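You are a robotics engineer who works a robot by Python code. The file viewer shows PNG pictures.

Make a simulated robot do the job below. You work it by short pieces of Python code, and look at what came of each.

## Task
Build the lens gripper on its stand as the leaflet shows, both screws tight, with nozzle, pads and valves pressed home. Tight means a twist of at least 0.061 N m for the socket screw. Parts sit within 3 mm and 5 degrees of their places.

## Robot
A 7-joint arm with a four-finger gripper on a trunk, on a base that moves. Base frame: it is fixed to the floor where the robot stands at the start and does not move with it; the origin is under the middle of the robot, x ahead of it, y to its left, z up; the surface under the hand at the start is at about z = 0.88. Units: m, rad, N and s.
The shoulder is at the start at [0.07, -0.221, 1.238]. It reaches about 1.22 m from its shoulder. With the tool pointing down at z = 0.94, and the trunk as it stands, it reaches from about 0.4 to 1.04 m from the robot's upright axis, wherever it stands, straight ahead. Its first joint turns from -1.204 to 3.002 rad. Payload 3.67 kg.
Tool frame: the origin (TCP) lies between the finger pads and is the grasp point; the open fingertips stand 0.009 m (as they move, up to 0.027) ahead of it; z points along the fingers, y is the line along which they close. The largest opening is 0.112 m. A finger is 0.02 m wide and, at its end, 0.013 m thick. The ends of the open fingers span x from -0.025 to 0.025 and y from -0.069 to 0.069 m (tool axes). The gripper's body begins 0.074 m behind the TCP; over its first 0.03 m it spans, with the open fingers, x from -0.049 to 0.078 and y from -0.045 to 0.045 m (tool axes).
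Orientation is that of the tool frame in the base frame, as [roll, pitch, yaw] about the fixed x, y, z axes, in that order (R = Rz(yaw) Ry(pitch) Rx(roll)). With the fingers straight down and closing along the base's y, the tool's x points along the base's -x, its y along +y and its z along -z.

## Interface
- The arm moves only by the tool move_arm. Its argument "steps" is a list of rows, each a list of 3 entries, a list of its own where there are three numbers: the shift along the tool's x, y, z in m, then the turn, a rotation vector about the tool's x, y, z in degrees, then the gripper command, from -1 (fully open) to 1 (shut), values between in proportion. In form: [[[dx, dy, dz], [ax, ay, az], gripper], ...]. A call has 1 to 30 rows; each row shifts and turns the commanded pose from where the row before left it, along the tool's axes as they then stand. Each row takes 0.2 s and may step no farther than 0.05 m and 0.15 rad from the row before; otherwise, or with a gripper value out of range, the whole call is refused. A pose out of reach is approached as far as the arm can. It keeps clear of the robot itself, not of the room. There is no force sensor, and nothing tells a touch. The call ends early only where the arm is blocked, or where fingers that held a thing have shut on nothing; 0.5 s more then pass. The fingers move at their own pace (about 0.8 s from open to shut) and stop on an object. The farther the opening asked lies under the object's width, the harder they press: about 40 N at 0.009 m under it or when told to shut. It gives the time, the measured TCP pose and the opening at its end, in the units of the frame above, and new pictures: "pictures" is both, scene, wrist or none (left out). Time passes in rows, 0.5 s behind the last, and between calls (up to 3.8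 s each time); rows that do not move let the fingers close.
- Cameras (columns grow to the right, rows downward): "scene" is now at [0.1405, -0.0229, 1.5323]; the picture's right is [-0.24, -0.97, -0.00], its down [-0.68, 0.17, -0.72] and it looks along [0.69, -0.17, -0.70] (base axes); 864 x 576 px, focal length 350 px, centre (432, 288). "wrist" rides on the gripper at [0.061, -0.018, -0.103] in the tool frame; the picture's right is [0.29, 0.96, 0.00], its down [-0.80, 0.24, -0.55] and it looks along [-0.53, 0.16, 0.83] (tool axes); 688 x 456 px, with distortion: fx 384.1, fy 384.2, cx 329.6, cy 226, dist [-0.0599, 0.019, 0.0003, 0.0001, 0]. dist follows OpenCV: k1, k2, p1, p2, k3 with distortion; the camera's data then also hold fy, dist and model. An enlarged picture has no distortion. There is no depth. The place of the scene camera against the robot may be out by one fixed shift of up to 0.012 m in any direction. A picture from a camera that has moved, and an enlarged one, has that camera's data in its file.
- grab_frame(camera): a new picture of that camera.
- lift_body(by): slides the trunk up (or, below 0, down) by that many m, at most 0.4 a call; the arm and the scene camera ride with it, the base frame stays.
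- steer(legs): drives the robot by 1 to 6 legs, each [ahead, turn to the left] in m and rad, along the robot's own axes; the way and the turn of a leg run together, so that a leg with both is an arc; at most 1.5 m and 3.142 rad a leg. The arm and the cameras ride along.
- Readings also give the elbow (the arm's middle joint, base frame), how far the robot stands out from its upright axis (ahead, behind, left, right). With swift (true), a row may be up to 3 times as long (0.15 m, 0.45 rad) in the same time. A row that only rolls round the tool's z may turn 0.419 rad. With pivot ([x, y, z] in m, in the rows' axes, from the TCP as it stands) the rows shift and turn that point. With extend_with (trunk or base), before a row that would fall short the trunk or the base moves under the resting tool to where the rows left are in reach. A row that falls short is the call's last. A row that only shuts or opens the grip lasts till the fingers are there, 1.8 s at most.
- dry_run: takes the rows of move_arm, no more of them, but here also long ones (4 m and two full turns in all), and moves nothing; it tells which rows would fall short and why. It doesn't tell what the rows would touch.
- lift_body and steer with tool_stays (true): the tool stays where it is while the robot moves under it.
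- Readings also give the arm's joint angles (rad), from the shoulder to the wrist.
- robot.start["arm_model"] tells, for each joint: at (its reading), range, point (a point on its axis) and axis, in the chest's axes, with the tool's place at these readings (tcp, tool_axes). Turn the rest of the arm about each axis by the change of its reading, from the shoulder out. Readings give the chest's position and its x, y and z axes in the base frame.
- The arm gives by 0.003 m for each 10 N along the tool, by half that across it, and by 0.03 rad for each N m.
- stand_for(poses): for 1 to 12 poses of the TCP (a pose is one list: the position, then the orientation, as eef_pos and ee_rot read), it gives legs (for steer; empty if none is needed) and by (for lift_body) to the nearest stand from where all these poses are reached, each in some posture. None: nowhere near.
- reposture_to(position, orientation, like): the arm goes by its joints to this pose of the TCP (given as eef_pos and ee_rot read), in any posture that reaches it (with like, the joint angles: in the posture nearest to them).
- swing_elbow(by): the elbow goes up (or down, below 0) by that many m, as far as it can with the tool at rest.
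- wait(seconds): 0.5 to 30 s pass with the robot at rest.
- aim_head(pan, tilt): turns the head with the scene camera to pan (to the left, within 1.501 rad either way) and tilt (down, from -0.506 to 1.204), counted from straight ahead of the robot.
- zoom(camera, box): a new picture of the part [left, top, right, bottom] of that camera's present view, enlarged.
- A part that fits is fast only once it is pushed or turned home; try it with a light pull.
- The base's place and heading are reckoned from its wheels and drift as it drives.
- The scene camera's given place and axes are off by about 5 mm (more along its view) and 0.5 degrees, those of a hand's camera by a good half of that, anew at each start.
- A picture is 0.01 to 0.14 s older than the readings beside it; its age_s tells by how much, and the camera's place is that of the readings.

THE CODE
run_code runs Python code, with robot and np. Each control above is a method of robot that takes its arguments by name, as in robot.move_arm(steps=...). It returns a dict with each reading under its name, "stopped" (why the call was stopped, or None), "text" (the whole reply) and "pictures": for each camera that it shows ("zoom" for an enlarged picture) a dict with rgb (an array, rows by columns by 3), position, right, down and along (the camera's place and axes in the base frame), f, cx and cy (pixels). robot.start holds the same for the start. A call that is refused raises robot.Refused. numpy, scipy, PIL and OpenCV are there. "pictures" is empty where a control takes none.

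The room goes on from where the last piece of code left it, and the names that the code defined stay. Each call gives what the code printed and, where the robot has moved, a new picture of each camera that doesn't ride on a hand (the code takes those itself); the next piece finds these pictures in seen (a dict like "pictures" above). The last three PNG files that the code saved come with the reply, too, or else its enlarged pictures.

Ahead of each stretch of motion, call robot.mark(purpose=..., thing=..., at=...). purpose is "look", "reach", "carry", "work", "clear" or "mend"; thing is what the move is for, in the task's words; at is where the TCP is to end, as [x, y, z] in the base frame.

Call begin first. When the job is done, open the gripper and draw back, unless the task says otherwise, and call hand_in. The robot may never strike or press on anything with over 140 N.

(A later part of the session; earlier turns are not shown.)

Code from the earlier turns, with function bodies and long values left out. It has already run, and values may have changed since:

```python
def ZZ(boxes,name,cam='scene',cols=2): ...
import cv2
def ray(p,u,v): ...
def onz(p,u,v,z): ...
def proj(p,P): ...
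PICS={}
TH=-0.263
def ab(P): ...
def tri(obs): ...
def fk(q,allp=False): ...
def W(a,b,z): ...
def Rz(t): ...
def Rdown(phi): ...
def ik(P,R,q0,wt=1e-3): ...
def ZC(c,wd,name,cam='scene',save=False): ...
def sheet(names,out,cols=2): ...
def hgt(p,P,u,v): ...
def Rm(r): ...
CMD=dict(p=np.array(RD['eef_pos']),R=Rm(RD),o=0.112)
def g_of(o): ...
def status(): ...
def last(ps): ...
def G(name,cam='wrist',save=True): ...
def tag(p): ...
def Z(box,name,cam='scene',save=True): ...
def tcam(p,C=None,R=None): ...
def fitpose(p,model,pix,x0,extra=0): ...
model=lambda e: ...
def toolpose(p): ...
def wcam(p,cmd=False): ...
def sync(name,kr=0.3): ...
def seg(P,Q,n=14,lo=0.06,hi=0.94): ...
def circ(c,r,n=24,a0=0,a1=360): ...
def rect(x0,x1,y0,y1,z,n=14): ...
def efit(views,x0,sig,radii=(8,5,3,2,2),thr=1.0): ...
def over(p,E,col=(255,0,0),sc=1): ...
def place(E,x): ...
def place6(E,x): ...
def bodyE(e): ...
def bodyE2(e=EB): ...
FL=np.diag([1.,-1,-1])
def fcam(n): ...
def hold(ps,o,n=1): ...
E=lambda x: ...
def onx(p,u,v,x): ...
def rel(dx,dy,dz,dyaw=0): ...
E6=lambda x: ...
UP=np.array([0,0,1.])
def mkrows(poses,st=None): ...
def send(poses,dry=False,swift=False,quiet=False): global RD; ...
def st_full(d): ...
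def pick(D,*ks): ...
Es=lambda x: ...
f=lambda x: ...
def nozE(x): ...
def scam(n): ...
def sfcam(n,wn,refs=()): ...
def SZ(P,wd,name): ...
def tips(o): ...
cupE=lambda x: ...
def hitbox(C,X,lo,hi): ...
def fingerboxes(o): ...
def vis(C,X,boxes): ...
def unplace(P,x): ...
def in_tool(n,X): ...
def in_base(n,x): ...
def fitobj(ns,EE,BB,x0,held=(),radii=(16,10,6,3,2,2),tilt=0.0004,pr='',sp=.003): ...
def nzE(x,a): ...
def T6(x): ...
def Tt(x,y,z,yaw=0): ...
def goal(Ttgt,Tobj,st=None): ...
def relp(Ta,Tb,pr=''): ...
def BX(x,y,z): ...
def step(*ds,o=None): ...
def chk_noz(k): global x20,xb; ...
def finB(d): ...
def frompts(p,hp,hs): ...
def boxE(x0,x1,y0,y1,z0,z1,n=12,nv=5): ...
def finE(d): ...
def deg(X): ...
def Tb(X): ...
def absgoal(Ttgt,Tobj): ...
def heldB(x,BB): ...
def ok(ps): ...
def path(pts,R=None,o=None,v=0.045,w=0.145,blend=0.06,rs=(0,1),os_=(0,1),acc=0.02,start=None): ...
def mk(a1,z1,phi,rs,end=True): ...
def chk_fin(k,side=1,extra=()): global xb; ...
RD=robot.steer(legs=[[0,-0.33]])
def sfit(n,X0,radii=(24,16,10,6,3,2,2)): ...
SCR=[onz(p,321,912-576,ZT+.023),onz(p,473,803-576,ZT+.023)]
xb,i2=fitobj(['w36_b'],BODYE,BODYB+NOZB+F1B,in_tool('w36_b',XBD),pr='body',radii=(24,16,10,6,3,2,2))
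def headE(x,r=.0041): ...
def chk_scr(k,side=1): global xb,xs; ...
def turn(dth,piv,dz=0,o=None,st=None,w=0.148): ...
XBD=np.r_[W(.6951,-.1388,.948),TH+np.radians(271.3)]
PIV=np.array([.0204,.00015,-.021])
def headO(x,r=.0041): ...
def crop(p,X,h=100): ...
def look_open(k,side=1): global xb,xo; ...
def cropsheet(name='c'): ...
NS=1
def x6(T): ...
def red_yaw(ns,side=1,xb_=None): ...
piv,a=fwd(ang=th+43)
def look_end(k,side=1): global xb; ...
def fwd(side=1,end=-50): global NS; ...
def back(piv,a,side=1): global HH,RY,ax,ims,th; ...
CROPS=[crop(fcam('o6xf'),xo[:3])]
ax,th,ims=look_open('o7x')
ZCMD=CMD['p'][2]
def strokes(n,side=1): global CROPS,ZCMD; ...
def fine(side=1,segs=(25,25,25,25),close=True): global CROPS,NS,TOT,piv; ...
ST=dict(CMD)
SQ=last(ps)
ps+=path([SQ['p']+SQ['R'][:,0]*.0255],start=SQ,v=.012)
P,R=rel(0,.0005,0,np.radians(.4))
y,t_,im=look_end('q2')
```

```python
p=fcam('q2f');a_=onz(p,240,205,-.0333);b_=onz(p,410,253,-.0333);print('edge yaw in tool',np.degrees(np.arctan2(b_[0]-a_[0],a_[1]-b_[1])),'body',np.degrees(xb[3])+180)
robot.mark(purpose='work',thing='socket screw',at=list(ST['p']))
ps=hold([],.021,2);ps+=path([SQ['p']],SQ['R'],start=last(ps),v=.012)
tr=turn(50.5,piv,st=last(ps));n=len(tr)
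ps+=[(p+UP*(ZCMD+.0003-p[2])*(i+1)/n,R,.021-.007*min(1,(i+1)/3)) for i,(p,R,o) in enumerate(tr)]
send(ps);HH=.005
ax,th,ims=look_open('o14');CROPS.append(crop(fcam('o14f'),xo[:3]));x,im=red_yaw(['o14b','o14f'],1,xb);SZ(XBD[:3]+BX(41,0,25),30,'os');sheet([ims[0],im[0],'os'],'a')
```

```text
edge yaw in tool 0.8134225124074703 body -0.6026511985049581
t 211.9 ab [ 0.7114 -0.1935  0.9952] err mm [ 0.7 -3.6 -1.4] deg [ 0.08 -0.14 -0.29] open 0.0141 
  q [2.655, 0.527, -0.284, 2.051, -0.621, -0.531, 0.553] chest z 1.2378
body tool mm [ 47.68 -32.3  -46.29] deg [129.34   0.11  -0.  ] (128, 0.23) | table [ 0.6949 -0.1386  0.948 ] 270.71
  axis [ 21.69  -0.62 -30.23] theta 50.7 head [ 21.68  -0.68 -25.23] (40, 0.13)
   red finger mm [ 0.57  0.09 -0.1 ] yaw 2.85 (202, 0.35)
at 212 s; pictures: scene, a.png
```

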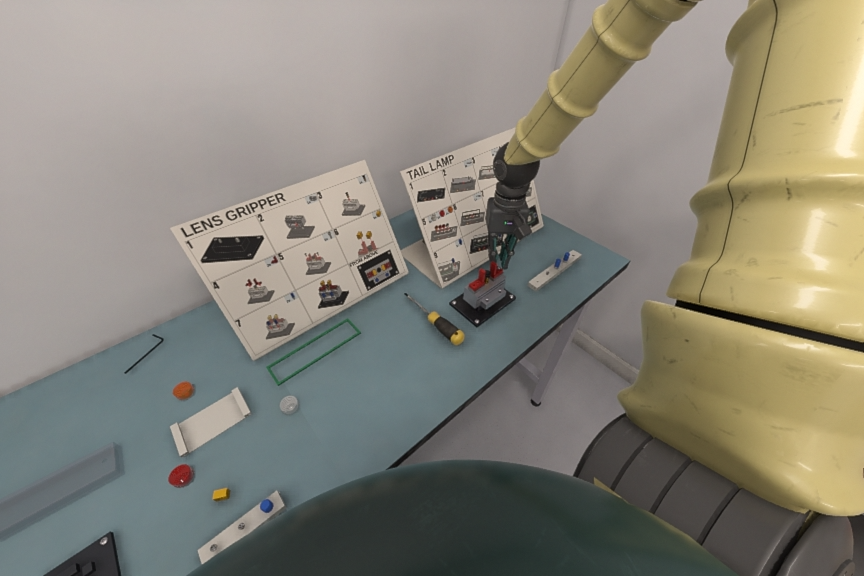

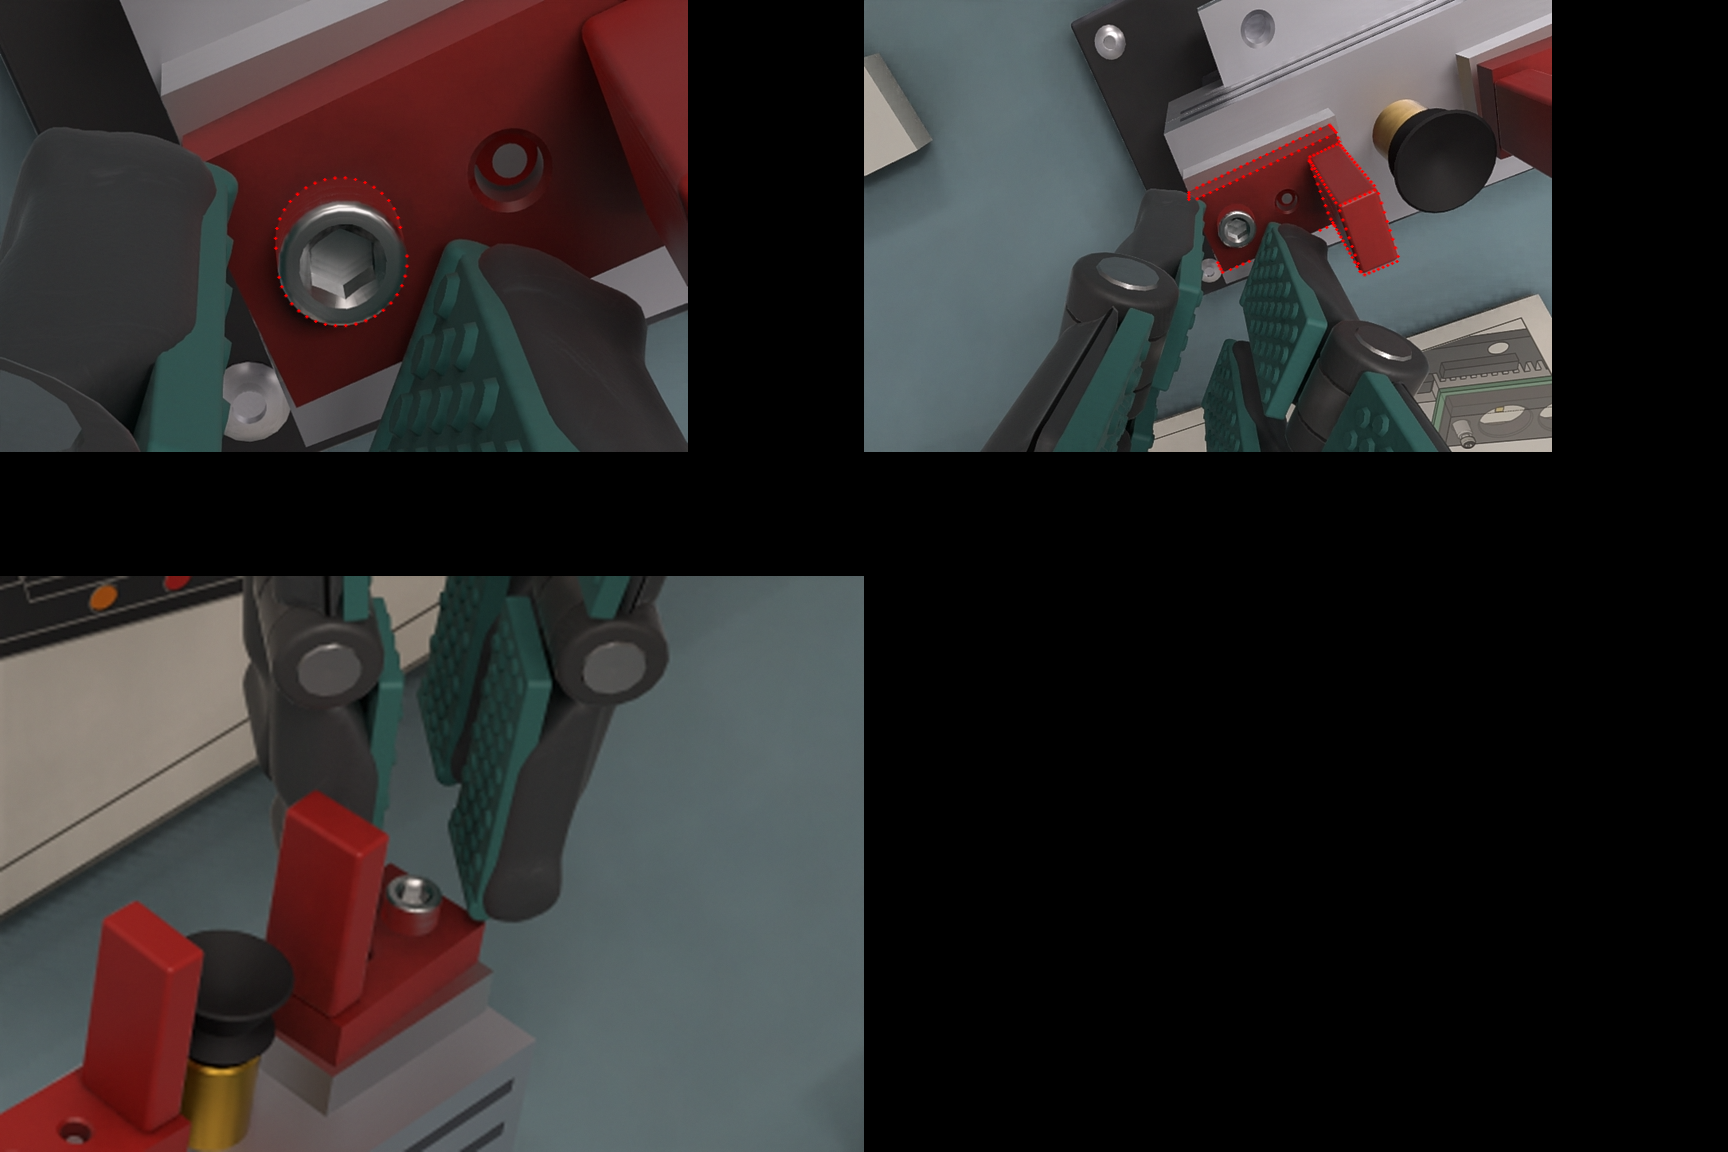

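```python
ZCMD=CMD['p'][2]-.0004
fine(segs=(20,20,20))
```

```text
turned 20 open 0.0083
body tool mm [ 55.67 -21.18 -45.67] deg [148.45   0.19  -0.09] (113, 0.22) | table [ 0.6951 -0.139   0.9481] 269.98
  axis [ 20.71   0.21 -29.65] theta 31.5
   red finger mm [ 0.5   0.   -0.09] yaw 3.03 (181, 0.26)
turned 40 open 0.0079
body tool mm [ 61.    -7.72 -45.33] deg [168.87  -0.06  -0.18] (117, 0.25) | table [ 0.6955 -0.1397  0.9487] 269.84
  axis [ 20.72   0.21 -29.47] theta 11.1
   red finger mm [ 0.3   0.04 -0.26] yaw 3.01 (191, 0.41)
turned 60 open 0.0072
body tool mm [ 61.51   6.65 -45.43] deg [-170.93    0.17   -0.21] (104, 0.2) | table [ 0.695  -0.1396  0.9481] 270.46
  axis [ 20.97   0.15 -29.6 ] theta -9.1
   red finger mm [ 0.51 -0.02 -0.26] yaw 3.26 (203, 0.38)
at 215 s; pictures: scene, c.png, a.png
```

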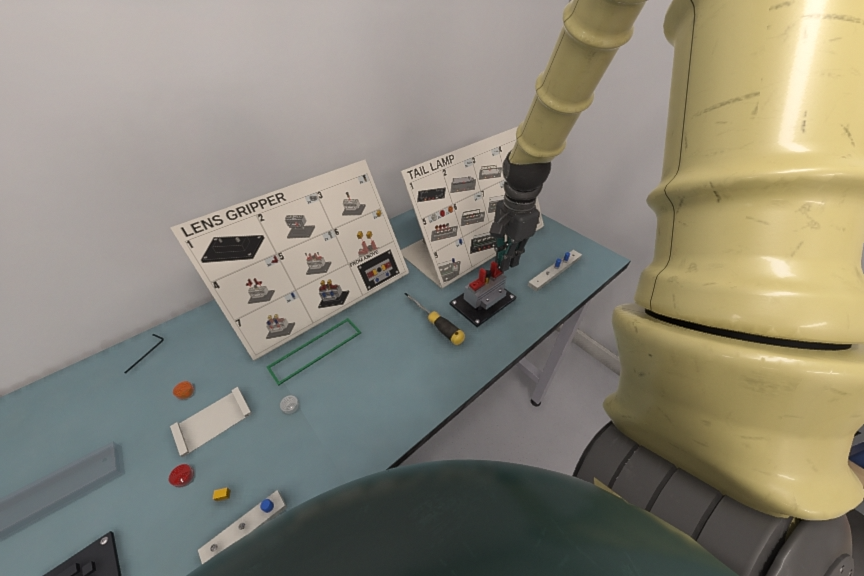

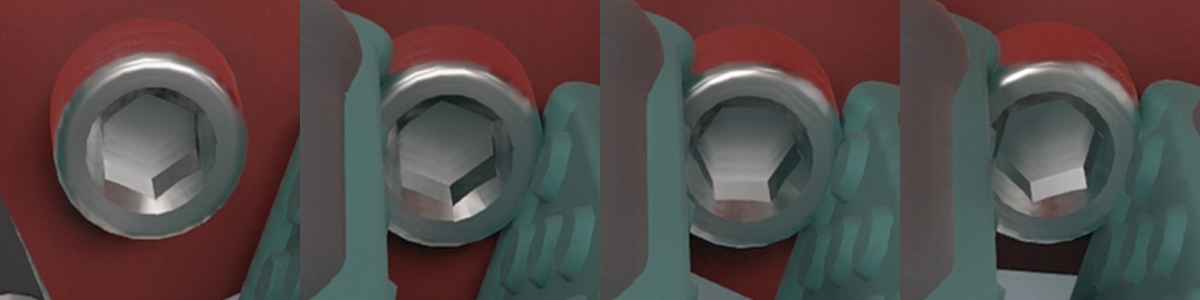

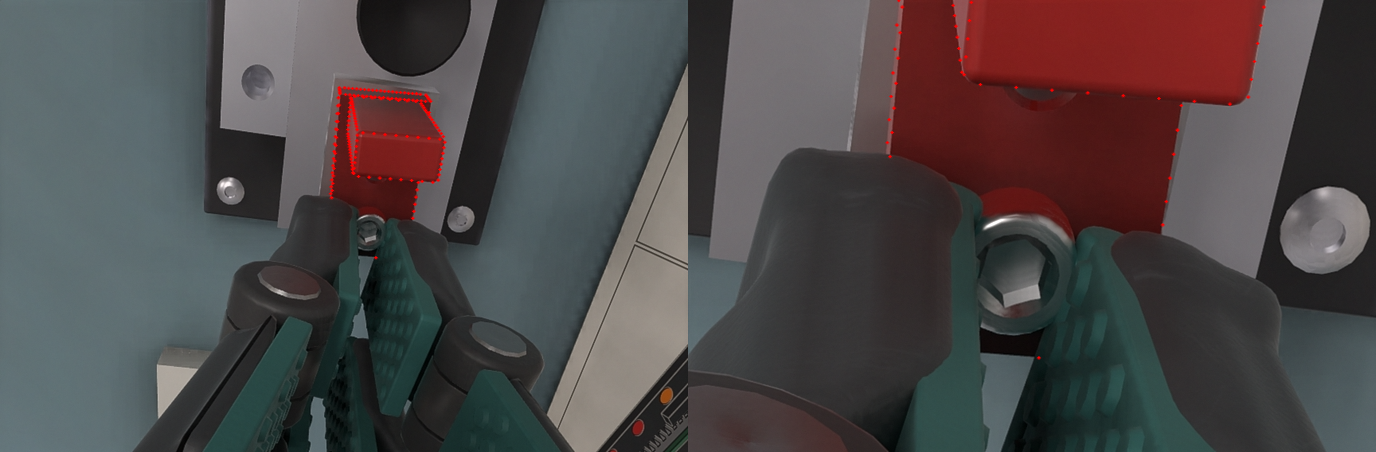

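```python
CROPS=CROPS[-1:]
fine(segs=(10,10,10),close=False);status()
```

```text
turned 70 open 0.0076
body tool mm [ 60.    12.84 -45.56] deg [-162.06    0.24   -0.06] (107, 0.23) | table [ 0.6959 -0.1395  0.948 ] 269.35
  axis [ 20.98   0.14 -29.66] theta -17.9
   red finger mm [ 0.43 -0.11  0.01] yaw 3.25 (209, 0.48)
turned 80 open 0.0076
body tool mm [ 57.3   19.22 -45.84] deg [-152.38    0.29    0.35] (115, 0.24) | table [ 0.6958 -0.1391  0.9482] 269.19
  axis [ 21.07   0.13 -29.72] theta -27.6
   red finger mm [ 0.47 -0.06 -0.15] yaw 2.99 (180, 0.48)
turned 90 open 0.008
body tool mm [ 53.06  25.79 -45.79] deg [-141.14   -0.17   -0.01] (115, 0.02) | table [ 0.6945 -0.1386  0.9485] 270.35
  axis [ 21.13   0.11 -29.72] theta -38.9
   red finger mm [ 0.53 -0.04 -0.2 ] yaw 2.2 (209, 0.47)
t 217.5 ab [ 0.6807 -0.1971  0.9944] err mm [ 0.3 -4.5 -1.8] deg [ 0.13  0.16 -0.13] open 0.008 
  q [2.581, 0.283, -0.469, 2.103, 0.068, -0.421, 1.485] chest z 1.2373
at 218 s; pictures: scene, c.png, a.png
```

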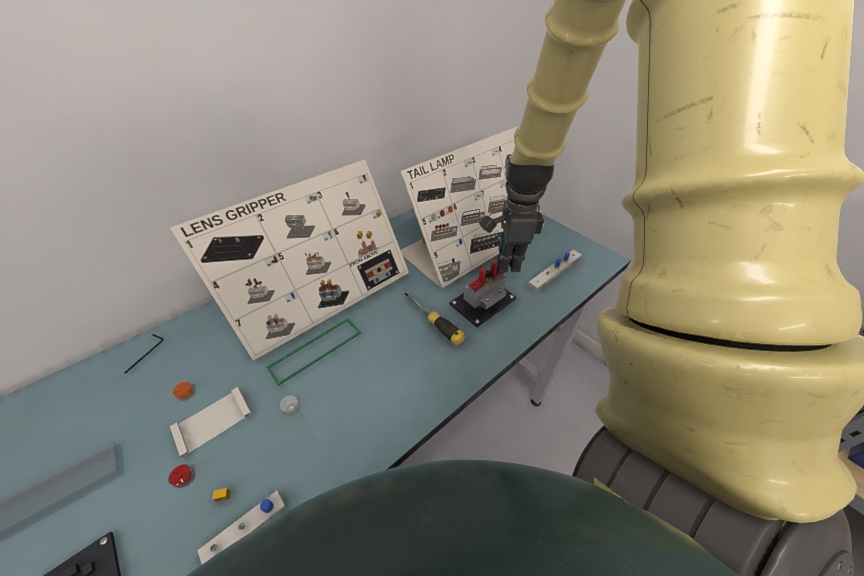

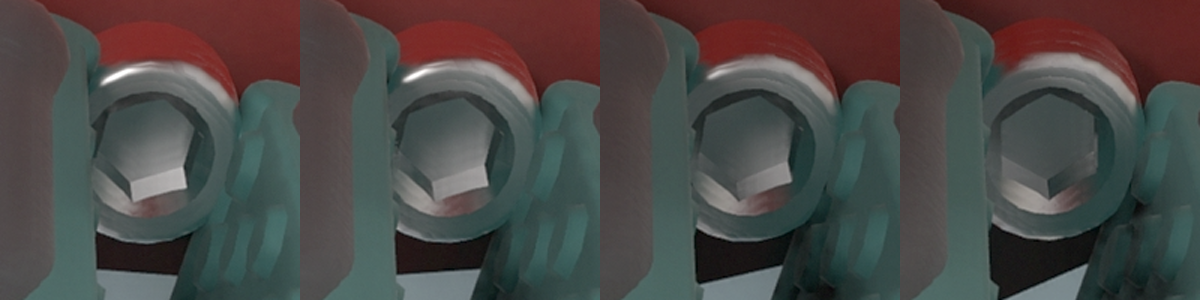

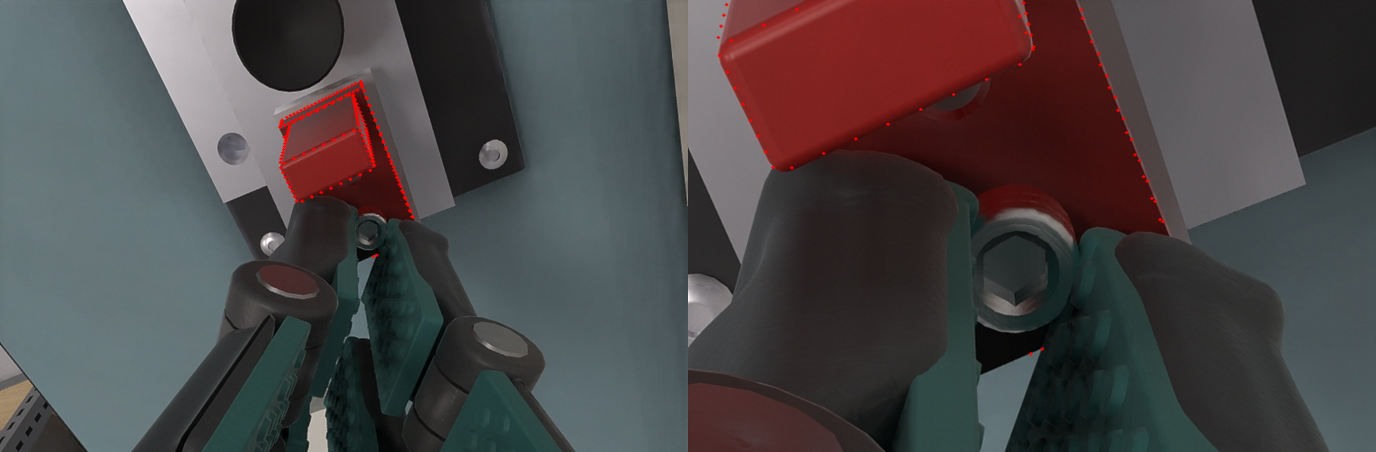

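```python
step((0,0,-2.5),(0,0,-5),(0,0,-7.5))
y,t_,im=look_end('t1')
def shift(n1,n2,box):
    g=[cv2.cvtColor(PICS[n]['rgb'],cv2.COLOR_RGB2GRAY)[box[1]:box[3],box[0]:box[2]].astype(np.float32) for n in(n1,n2)]
    return np.round(cv2.phaseCorrelate(g[0],g[1],cv2.createHanningWindow(g[0].shape[::-1],cv2.CV_32F))[0],2)
print(shift('F15_90f','t1f',(290,215,385,335)))
sheet(['F15_90f','t1f'],'a')
```

```text
t 218.3 ab [ 0.6806 -0.1971  0.9942] err mm [ 0.1 -4.5  5.5] deg [ 0.21 -0.29 -0.25] open 0.008 
  q [2.581, 0.291, -0.468, 2.101, 0.07, -0.417, 1.48] chest z 1.2381
body tool mm [ 52.91  25.88 -45.98] deg [-141.09    0.06    0.43] (114, 0.01) | table [ 0.6945 -0.1385  0.9484] 270.32
  axis [ 21.13   0.11 -29.78] theta -38.9
   red finger mm [ 0.56 -0.05 -0.27] yaw 2.37 (211, 0.48)
[-0.09  0.19]
at 218 s; pictures: scene, a.png
```

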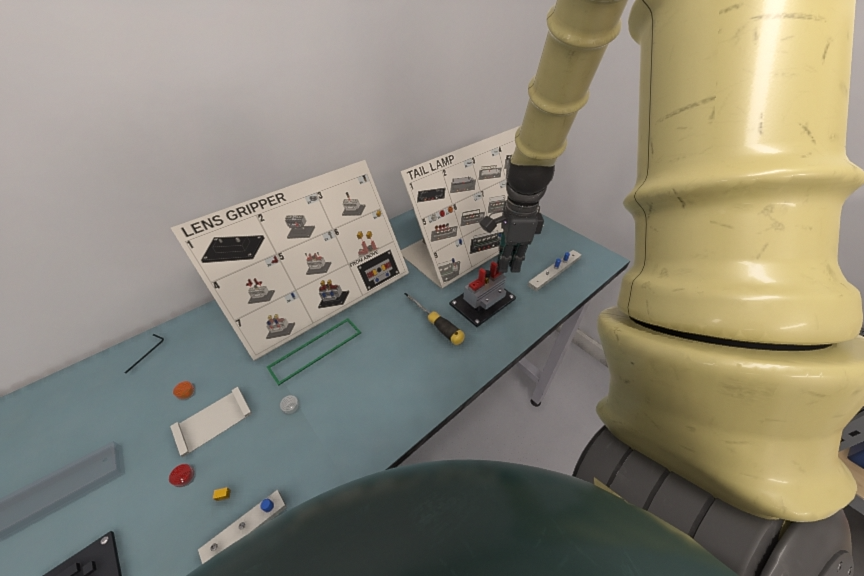

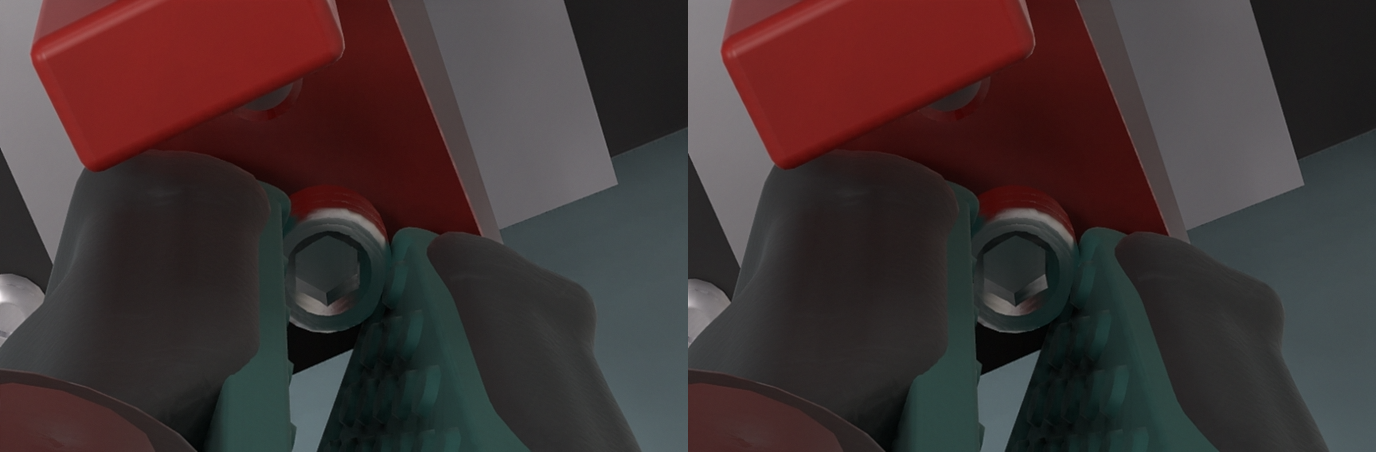

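```python
robot.mark(purpose='reach',thing='socket screw',at=list(SCR[1]+UP*.021))
# my running sum of rows has drifted by about (1,-3,-2.3) mm against the readings
CMD['p']=CMD['p']+W(.001,-.003,-.0023)
S2P=W(.6477,-.3298,.9005)
R=Rdown(220);P=S2P-R@FL@np.array([.020,0,-.037])
ps=[(CMD['p']+UP*.0072,CMD['R'],0.)];ps=hold(ps,.018,2);st=last(ps)
ps+=path([st['p']+UP*.012+BX(4,0,0),st['p']+UP*.035+BX(40,-10,0),P+UP*.05,P],R,.019,start=st,rs=(.12,.95),blend=.03,acc=.012)
print(len(ps));send(ps)
G('w50');ZC((358,118),120,'w50_z','wrist');SZ(S2P+UP*.01,42,'s50')
p=fcam('w50_z');Pt,Rt=toolpose('w50');x0=(Rt@FL).T@(S2P-Pt);print(x0)
xs,q=efit([(p,headO)],np.r_[x0,0,0,0],[.002,.002,.00005,1e-6,.01,.01],radii=(30,20,12,8,5,3,2,2));print(xs*1000,q)
sheet([over(p,headO(xs)),over(sfcam('s50','w50'),tips(RD['opening']))],'a')
```

```text
27
t 224.4 ab [ 0.6625 -0.3186  0.9371] err mm [-0.5 -1.7 -0.4] deg [ 0.03  0.02 -0.26] open 0.0179 
  q [2.782, 0.97, -0.316, 1.913, -1.117, -0.766, -0.684] chest z 1.2392
[ 0.0188 -0.001  -0.0369]
[ 17.9158   0.4831 -36.9352   0.      -5.1125  -0.2026] (40, 0.38)
at 224 s; pictures: scene, w50.png, a.png
```

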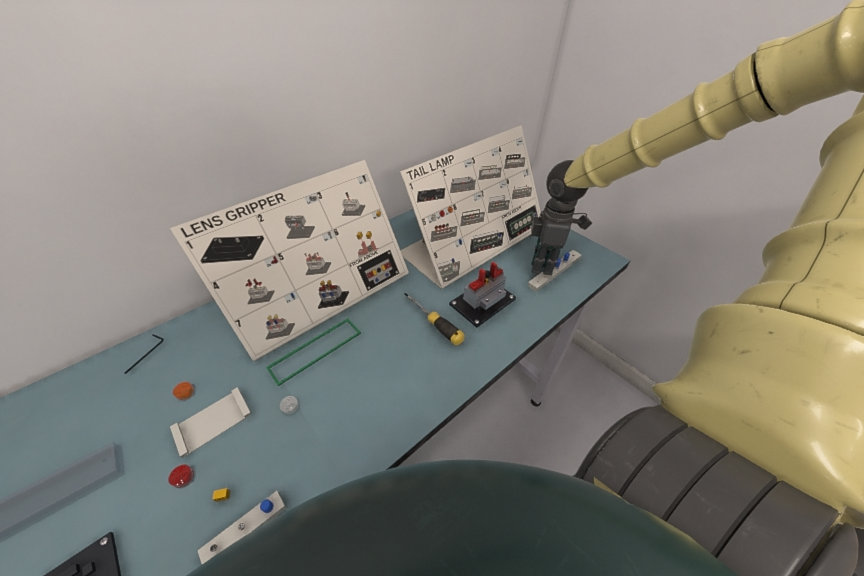

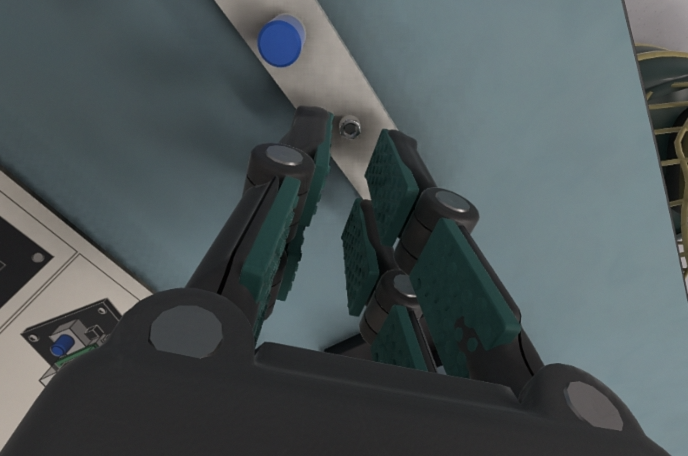

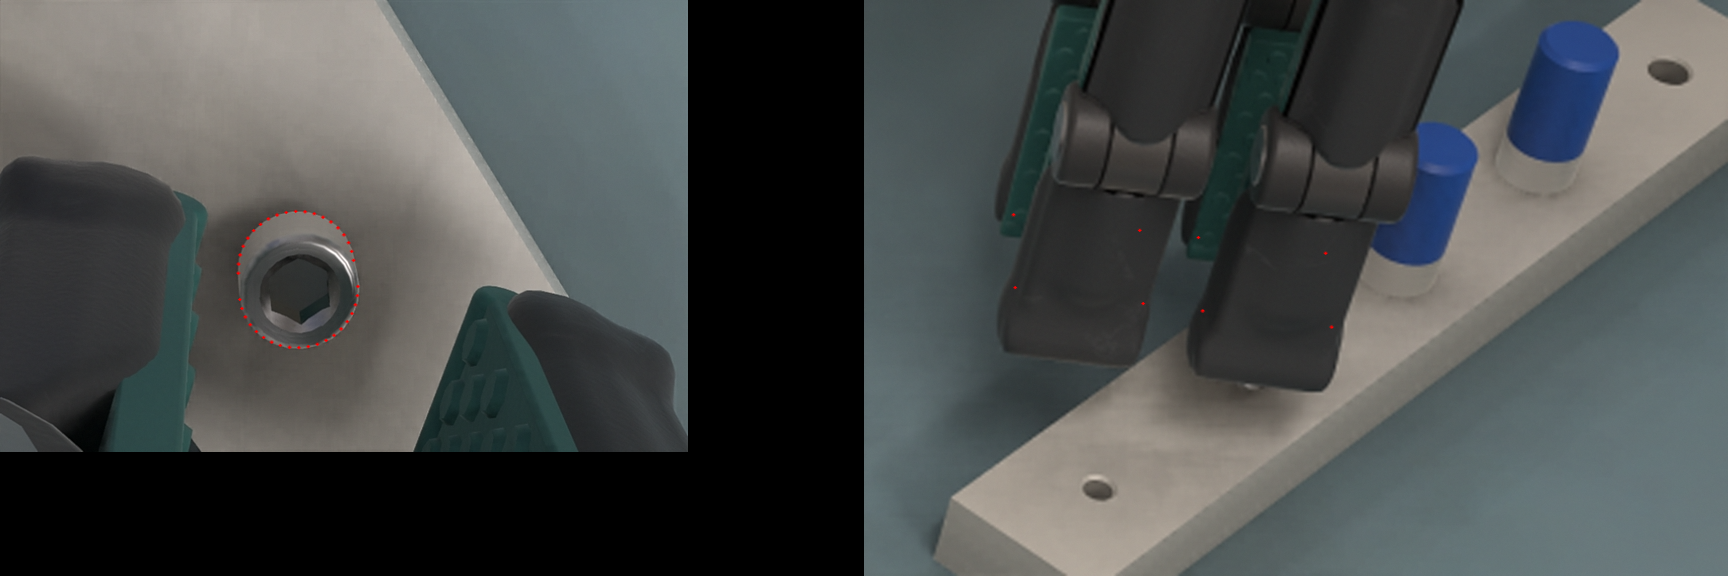

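```python
P,R=rel(xs[0]-.0200,xs[1]-.00015,xs[2]+.0224)
send(hold(path([P],R,0.016,v=.008),0.,2))
ZC((358,125),120,'w51_z','wrist');SZ(S2P+UP*.005,42,'s51')
p=fcam('w51_z');xs,q=efit([(p,headE)],[.02,.00015,-.0224,0,0,0],[.002,.002,.00005,1e-6,.02,.02],radii=(20,12,8,5,3,2,2));print(xs*1000,q)
sheet([over(p,headE(xs)),'s51'],'a');print(RD['text'])
```

```text
t 226.0 ab [ 0.6642 -0.3165  0.9223] err mm [-0.6 -0.6 -0.7] deg [ 0.11  0.1  -0.26] open 0.008 
  q [2.745, 0.984, -0.295, 1.906, -1.138, -0.756, -0.668] chest z 1.2395
[ 20.0716   0.0043 -22.3968  -0.      -5.3703 -14.0608] (32, 0.23)
clock: 226.0
eef_pos: [0.5591, -0.4783, 0.9223]
ee_rot: [3.139, 0.0, -2.711]
opening: 0.008
joint angles: [2.745, 0.984, -0.295, 1.906, -1.138, -0.756, -0.668]
elbow: [0.2339, -0.3696, 1.4834]
joints allow a turn about the tool's z of: [5.411, -2.443]
trunk travel left (down, up): [-0.686, 0.154]
robot x, y, heading: [0.3164, 0.3236, -0.422]
stands out: [0.613, 0.28, 0.3, 0.747]
chest position: [0.3121, 0.3227, 1.2395]
chest axes: [[0.9138, -0.4061, -0.0002], [0.4061, 0.9138, 0.0008], [-0.0001, -0.0008, 1.0]]
head pan, tilt: [-0.548, 0.799]
at 226 s; pictures: scene, a.png
```

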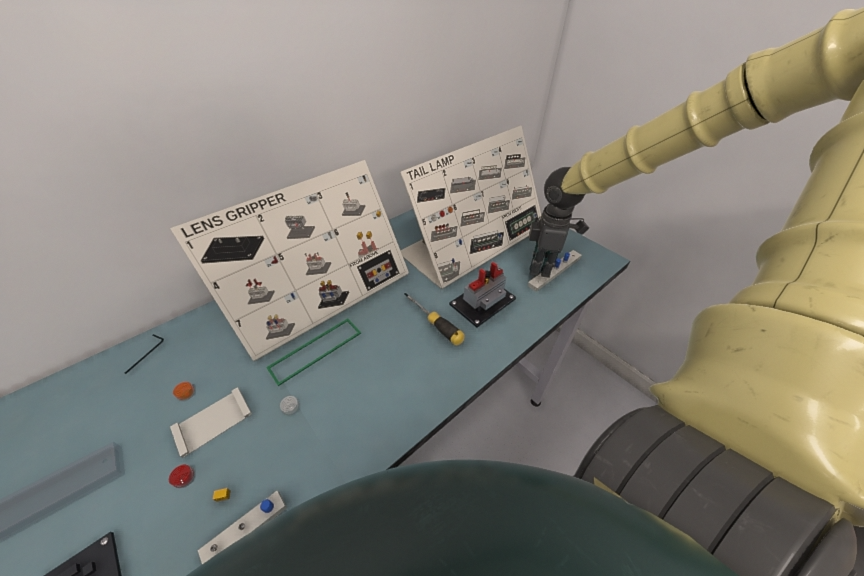

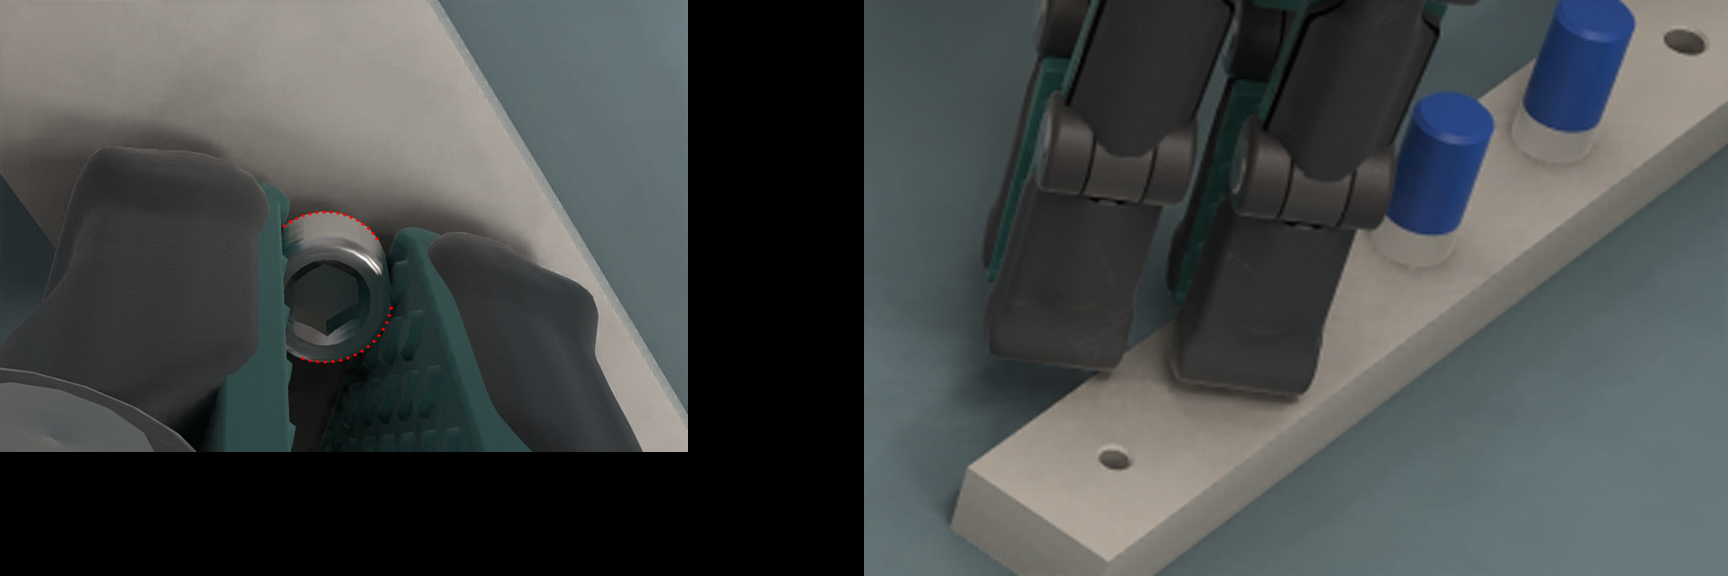

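```python
XBD=np.r_[W(.6951,-.1391,.9482),TH+np.radians(270.5)]
P,R=absgoal(Tb(XBD)@Tt(-.0415,0,.042,np.radians(45)),Tt(*xs[:3]))
robot.mark(purpose='carry',thing='socket screw',at=list(P-UP*.018))
sync('w51_z',.3)
ps=path([CMD['p']+UP*.07,P+UP*.04+BX(20,-45,0),P+UP*.03+BX(-4,0,0),P],R,rs=(.1,.88),blend=0.035,acc=.01)
print(len(ps));send(ps);chk_scr('c52',-1)
```

```text
18
t 230.0 ab [ 0.6818 -0.0827  1.0135] err mm [1.4 0.9 0.9] deg [ 0.11 -0.02 -0.36] open 0.008 
  q [2.765, 0.752, -0.037, 2.258, -1.152, -0.747, -1.861] chest z 1.2389
head [ 20.093    0.0266 -22.3987  -0.     -13.4251 -10.5308] (29, 0.17)
body tool mm [ 49.33 -31.02 -65.54] deg [-44.93  -0.12  -0.02] (114, 0.01) | table [ 0.695  -0.139   0.9477] 270.25
 rel mm [-1.55  1.28 27.21] deg [-0.39 -0.81 44.93]
at 230 s; pictures: scene, a.png
```

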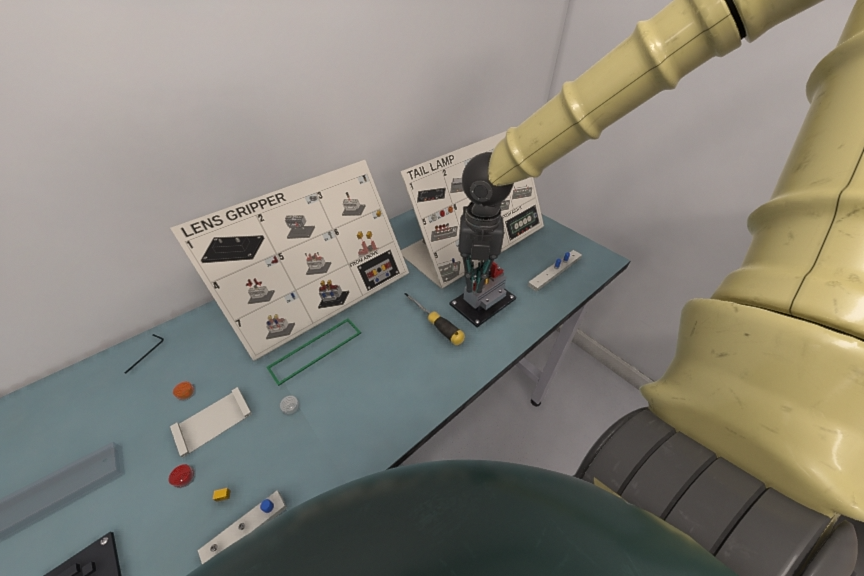

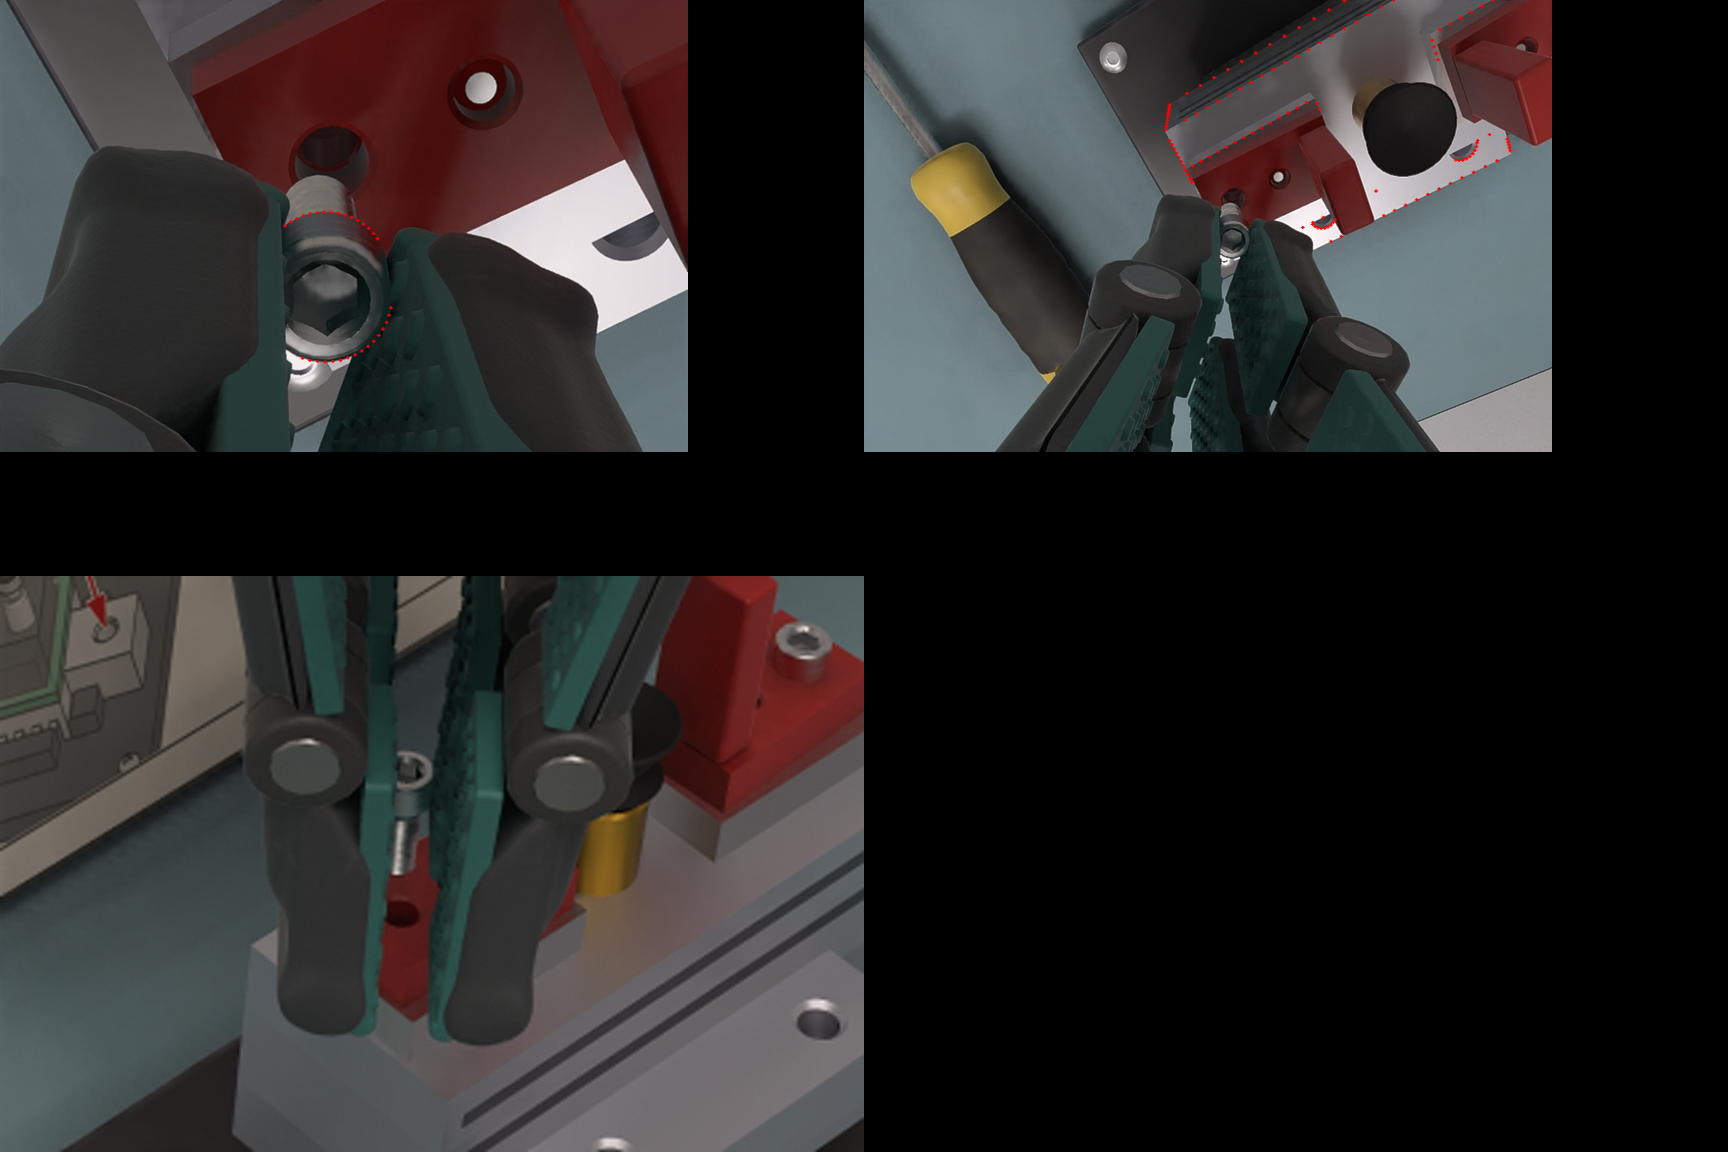

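```python
step((1.55,-1.28,-3),(1.55,-1.28,-5.5));chk_scr('c53',-1)
D=np.linalg.inv(T6(xb)@Tt(-.041,0,.016))@T6(xs);d=D[:3,3]*1000
if np.hypot(d[0],d[1])<1.0:
    h=d[2]-8.2
    step(*[(-d[0]*.7,-d[1]*.7,-z) for z in(3,7,11,h,h+1.0)]);chk_scr('c54',-1);x,im=red_yaw(['c54b','c54f'],-1,xb)
```

```text
t 230.7 ab [ 0.6794 -0.0843  1.0073] err mm [0.2 0.8 0.2] deg [ 0.19  0.06 -0.48] open 0.008 
  q [2.758, 0.752, -0.044, 2.262, -1.162, -0.735, -1.855] chest z 1.2389
head [ 20.1001   0.0349 -22.3993  -0.     -17.1529  -9.8934] (28, 0.06)
body tool mm [ 49.74 -27.36 -59.79] deg [-44.93  -0.03  -0.11] (107, 0.23) | table [ 0.6957 -0.1388  0.9481] 270.13
 rel mm [ 0.73 -1.5  21.46] deg [-0.72 -0.81 44.93]
at 231 s; pictures: scene, a.png
```

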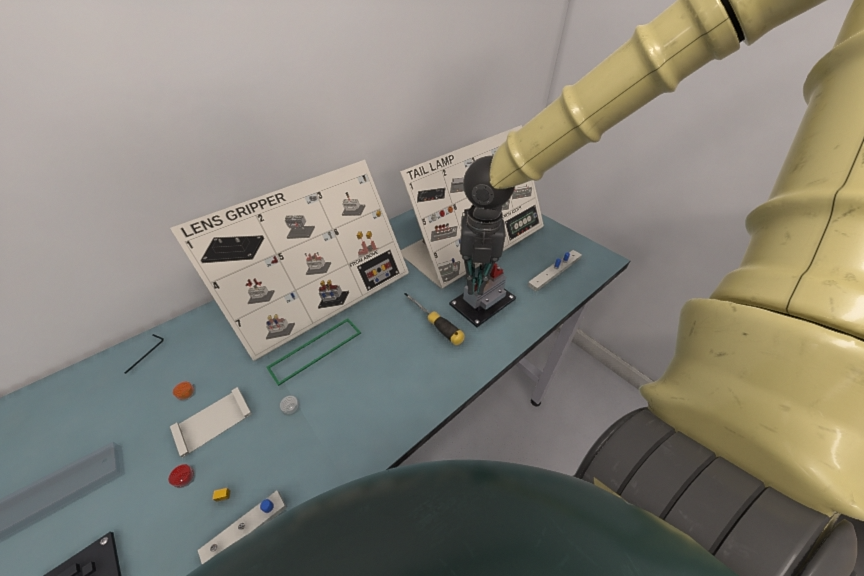

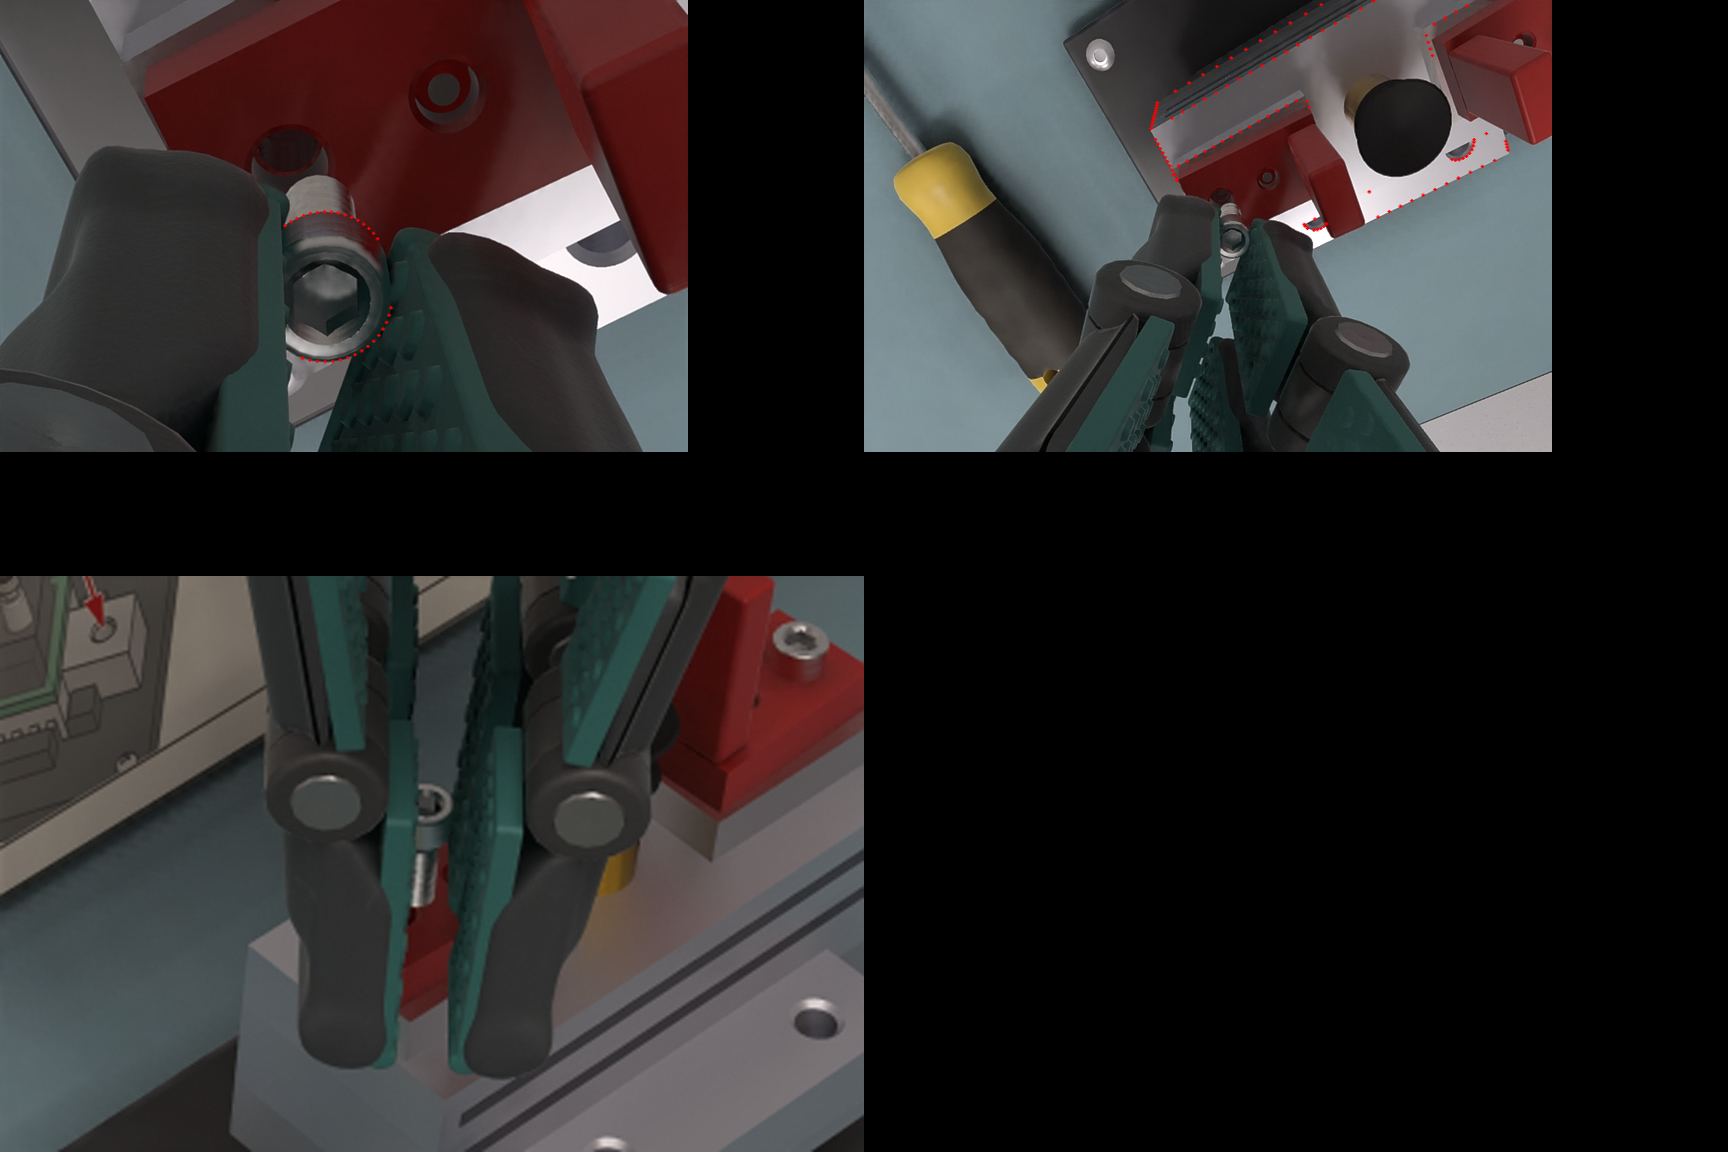

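```python
step((-.45,.95,-1));chk_scr('c53',-1)
D=np.linalg.inv(T6(xb)@Tt(-.041,0,.016))@T6(xs);d=D[:3,3]*1000
if np.hypot(d[0],d[1])<.8:
    h=d[2]-8.2
    step(*[(-d[0]*.5,-d[1]*.5,-z) for z in(2.5,6,10,h,h+1.0)]);chk_scr('c54',-1);x,im=red_yaw(['c54b','c54f'],-1,xb)
```

```text
t 231.3 ab [ 0.6808 -0.0827  1.0074] err mm [0.7 1.9 1.3] deg [ 0.19  0.06 -0.36] open 0.008 
  q [2.752, 0.75, -0.04, 2.26, -1.162, -0.733, -1.854] chest z 1.2389
head [ 20.0027   0.5384 -22.4016  -0.     -31.134   -7.2455] (26, 0.66)
body tool mm [ 49.22 -28.37 -59.14] deg [-44.9  -0.1  -0.1] (110, 0.24) | table [ 0.696  -0.138   0.9478] 270.23
 rel mm [-0.01 -0.14 20.84] deg [-1.48 -0.96 44.9 ]
t 232.4 ab [ 0.6816 -0.0835  0.9936] err mm [1.5 1.2 1.1] deg [ 0.27 -0.02 -0.36] open 0.008 
  q [2.724, 0.747, -0.044, 2.258, -1.185, -0.705, -1.84] chest z 1.2385
head [ 20.2263   0.4959 -22.4028  -0.     -38.224   -7.2399] (26, 0.47)
body tool mm [ 49.52 -28.67 -45.5 ] deg [-44.53  -0.16  -0.07] (91, 0.26) | table [ 0.6965 -0.139   0.9484] 270.68
 rel mm [-0.27  0.22  7.21] deg [-1.79 -1.12 44.53]
   red finger mm [ 0.27 -0.1   0.12] yaw -1.86 (184, 0.49)
at 232 s; pictures: scene, a.png
```

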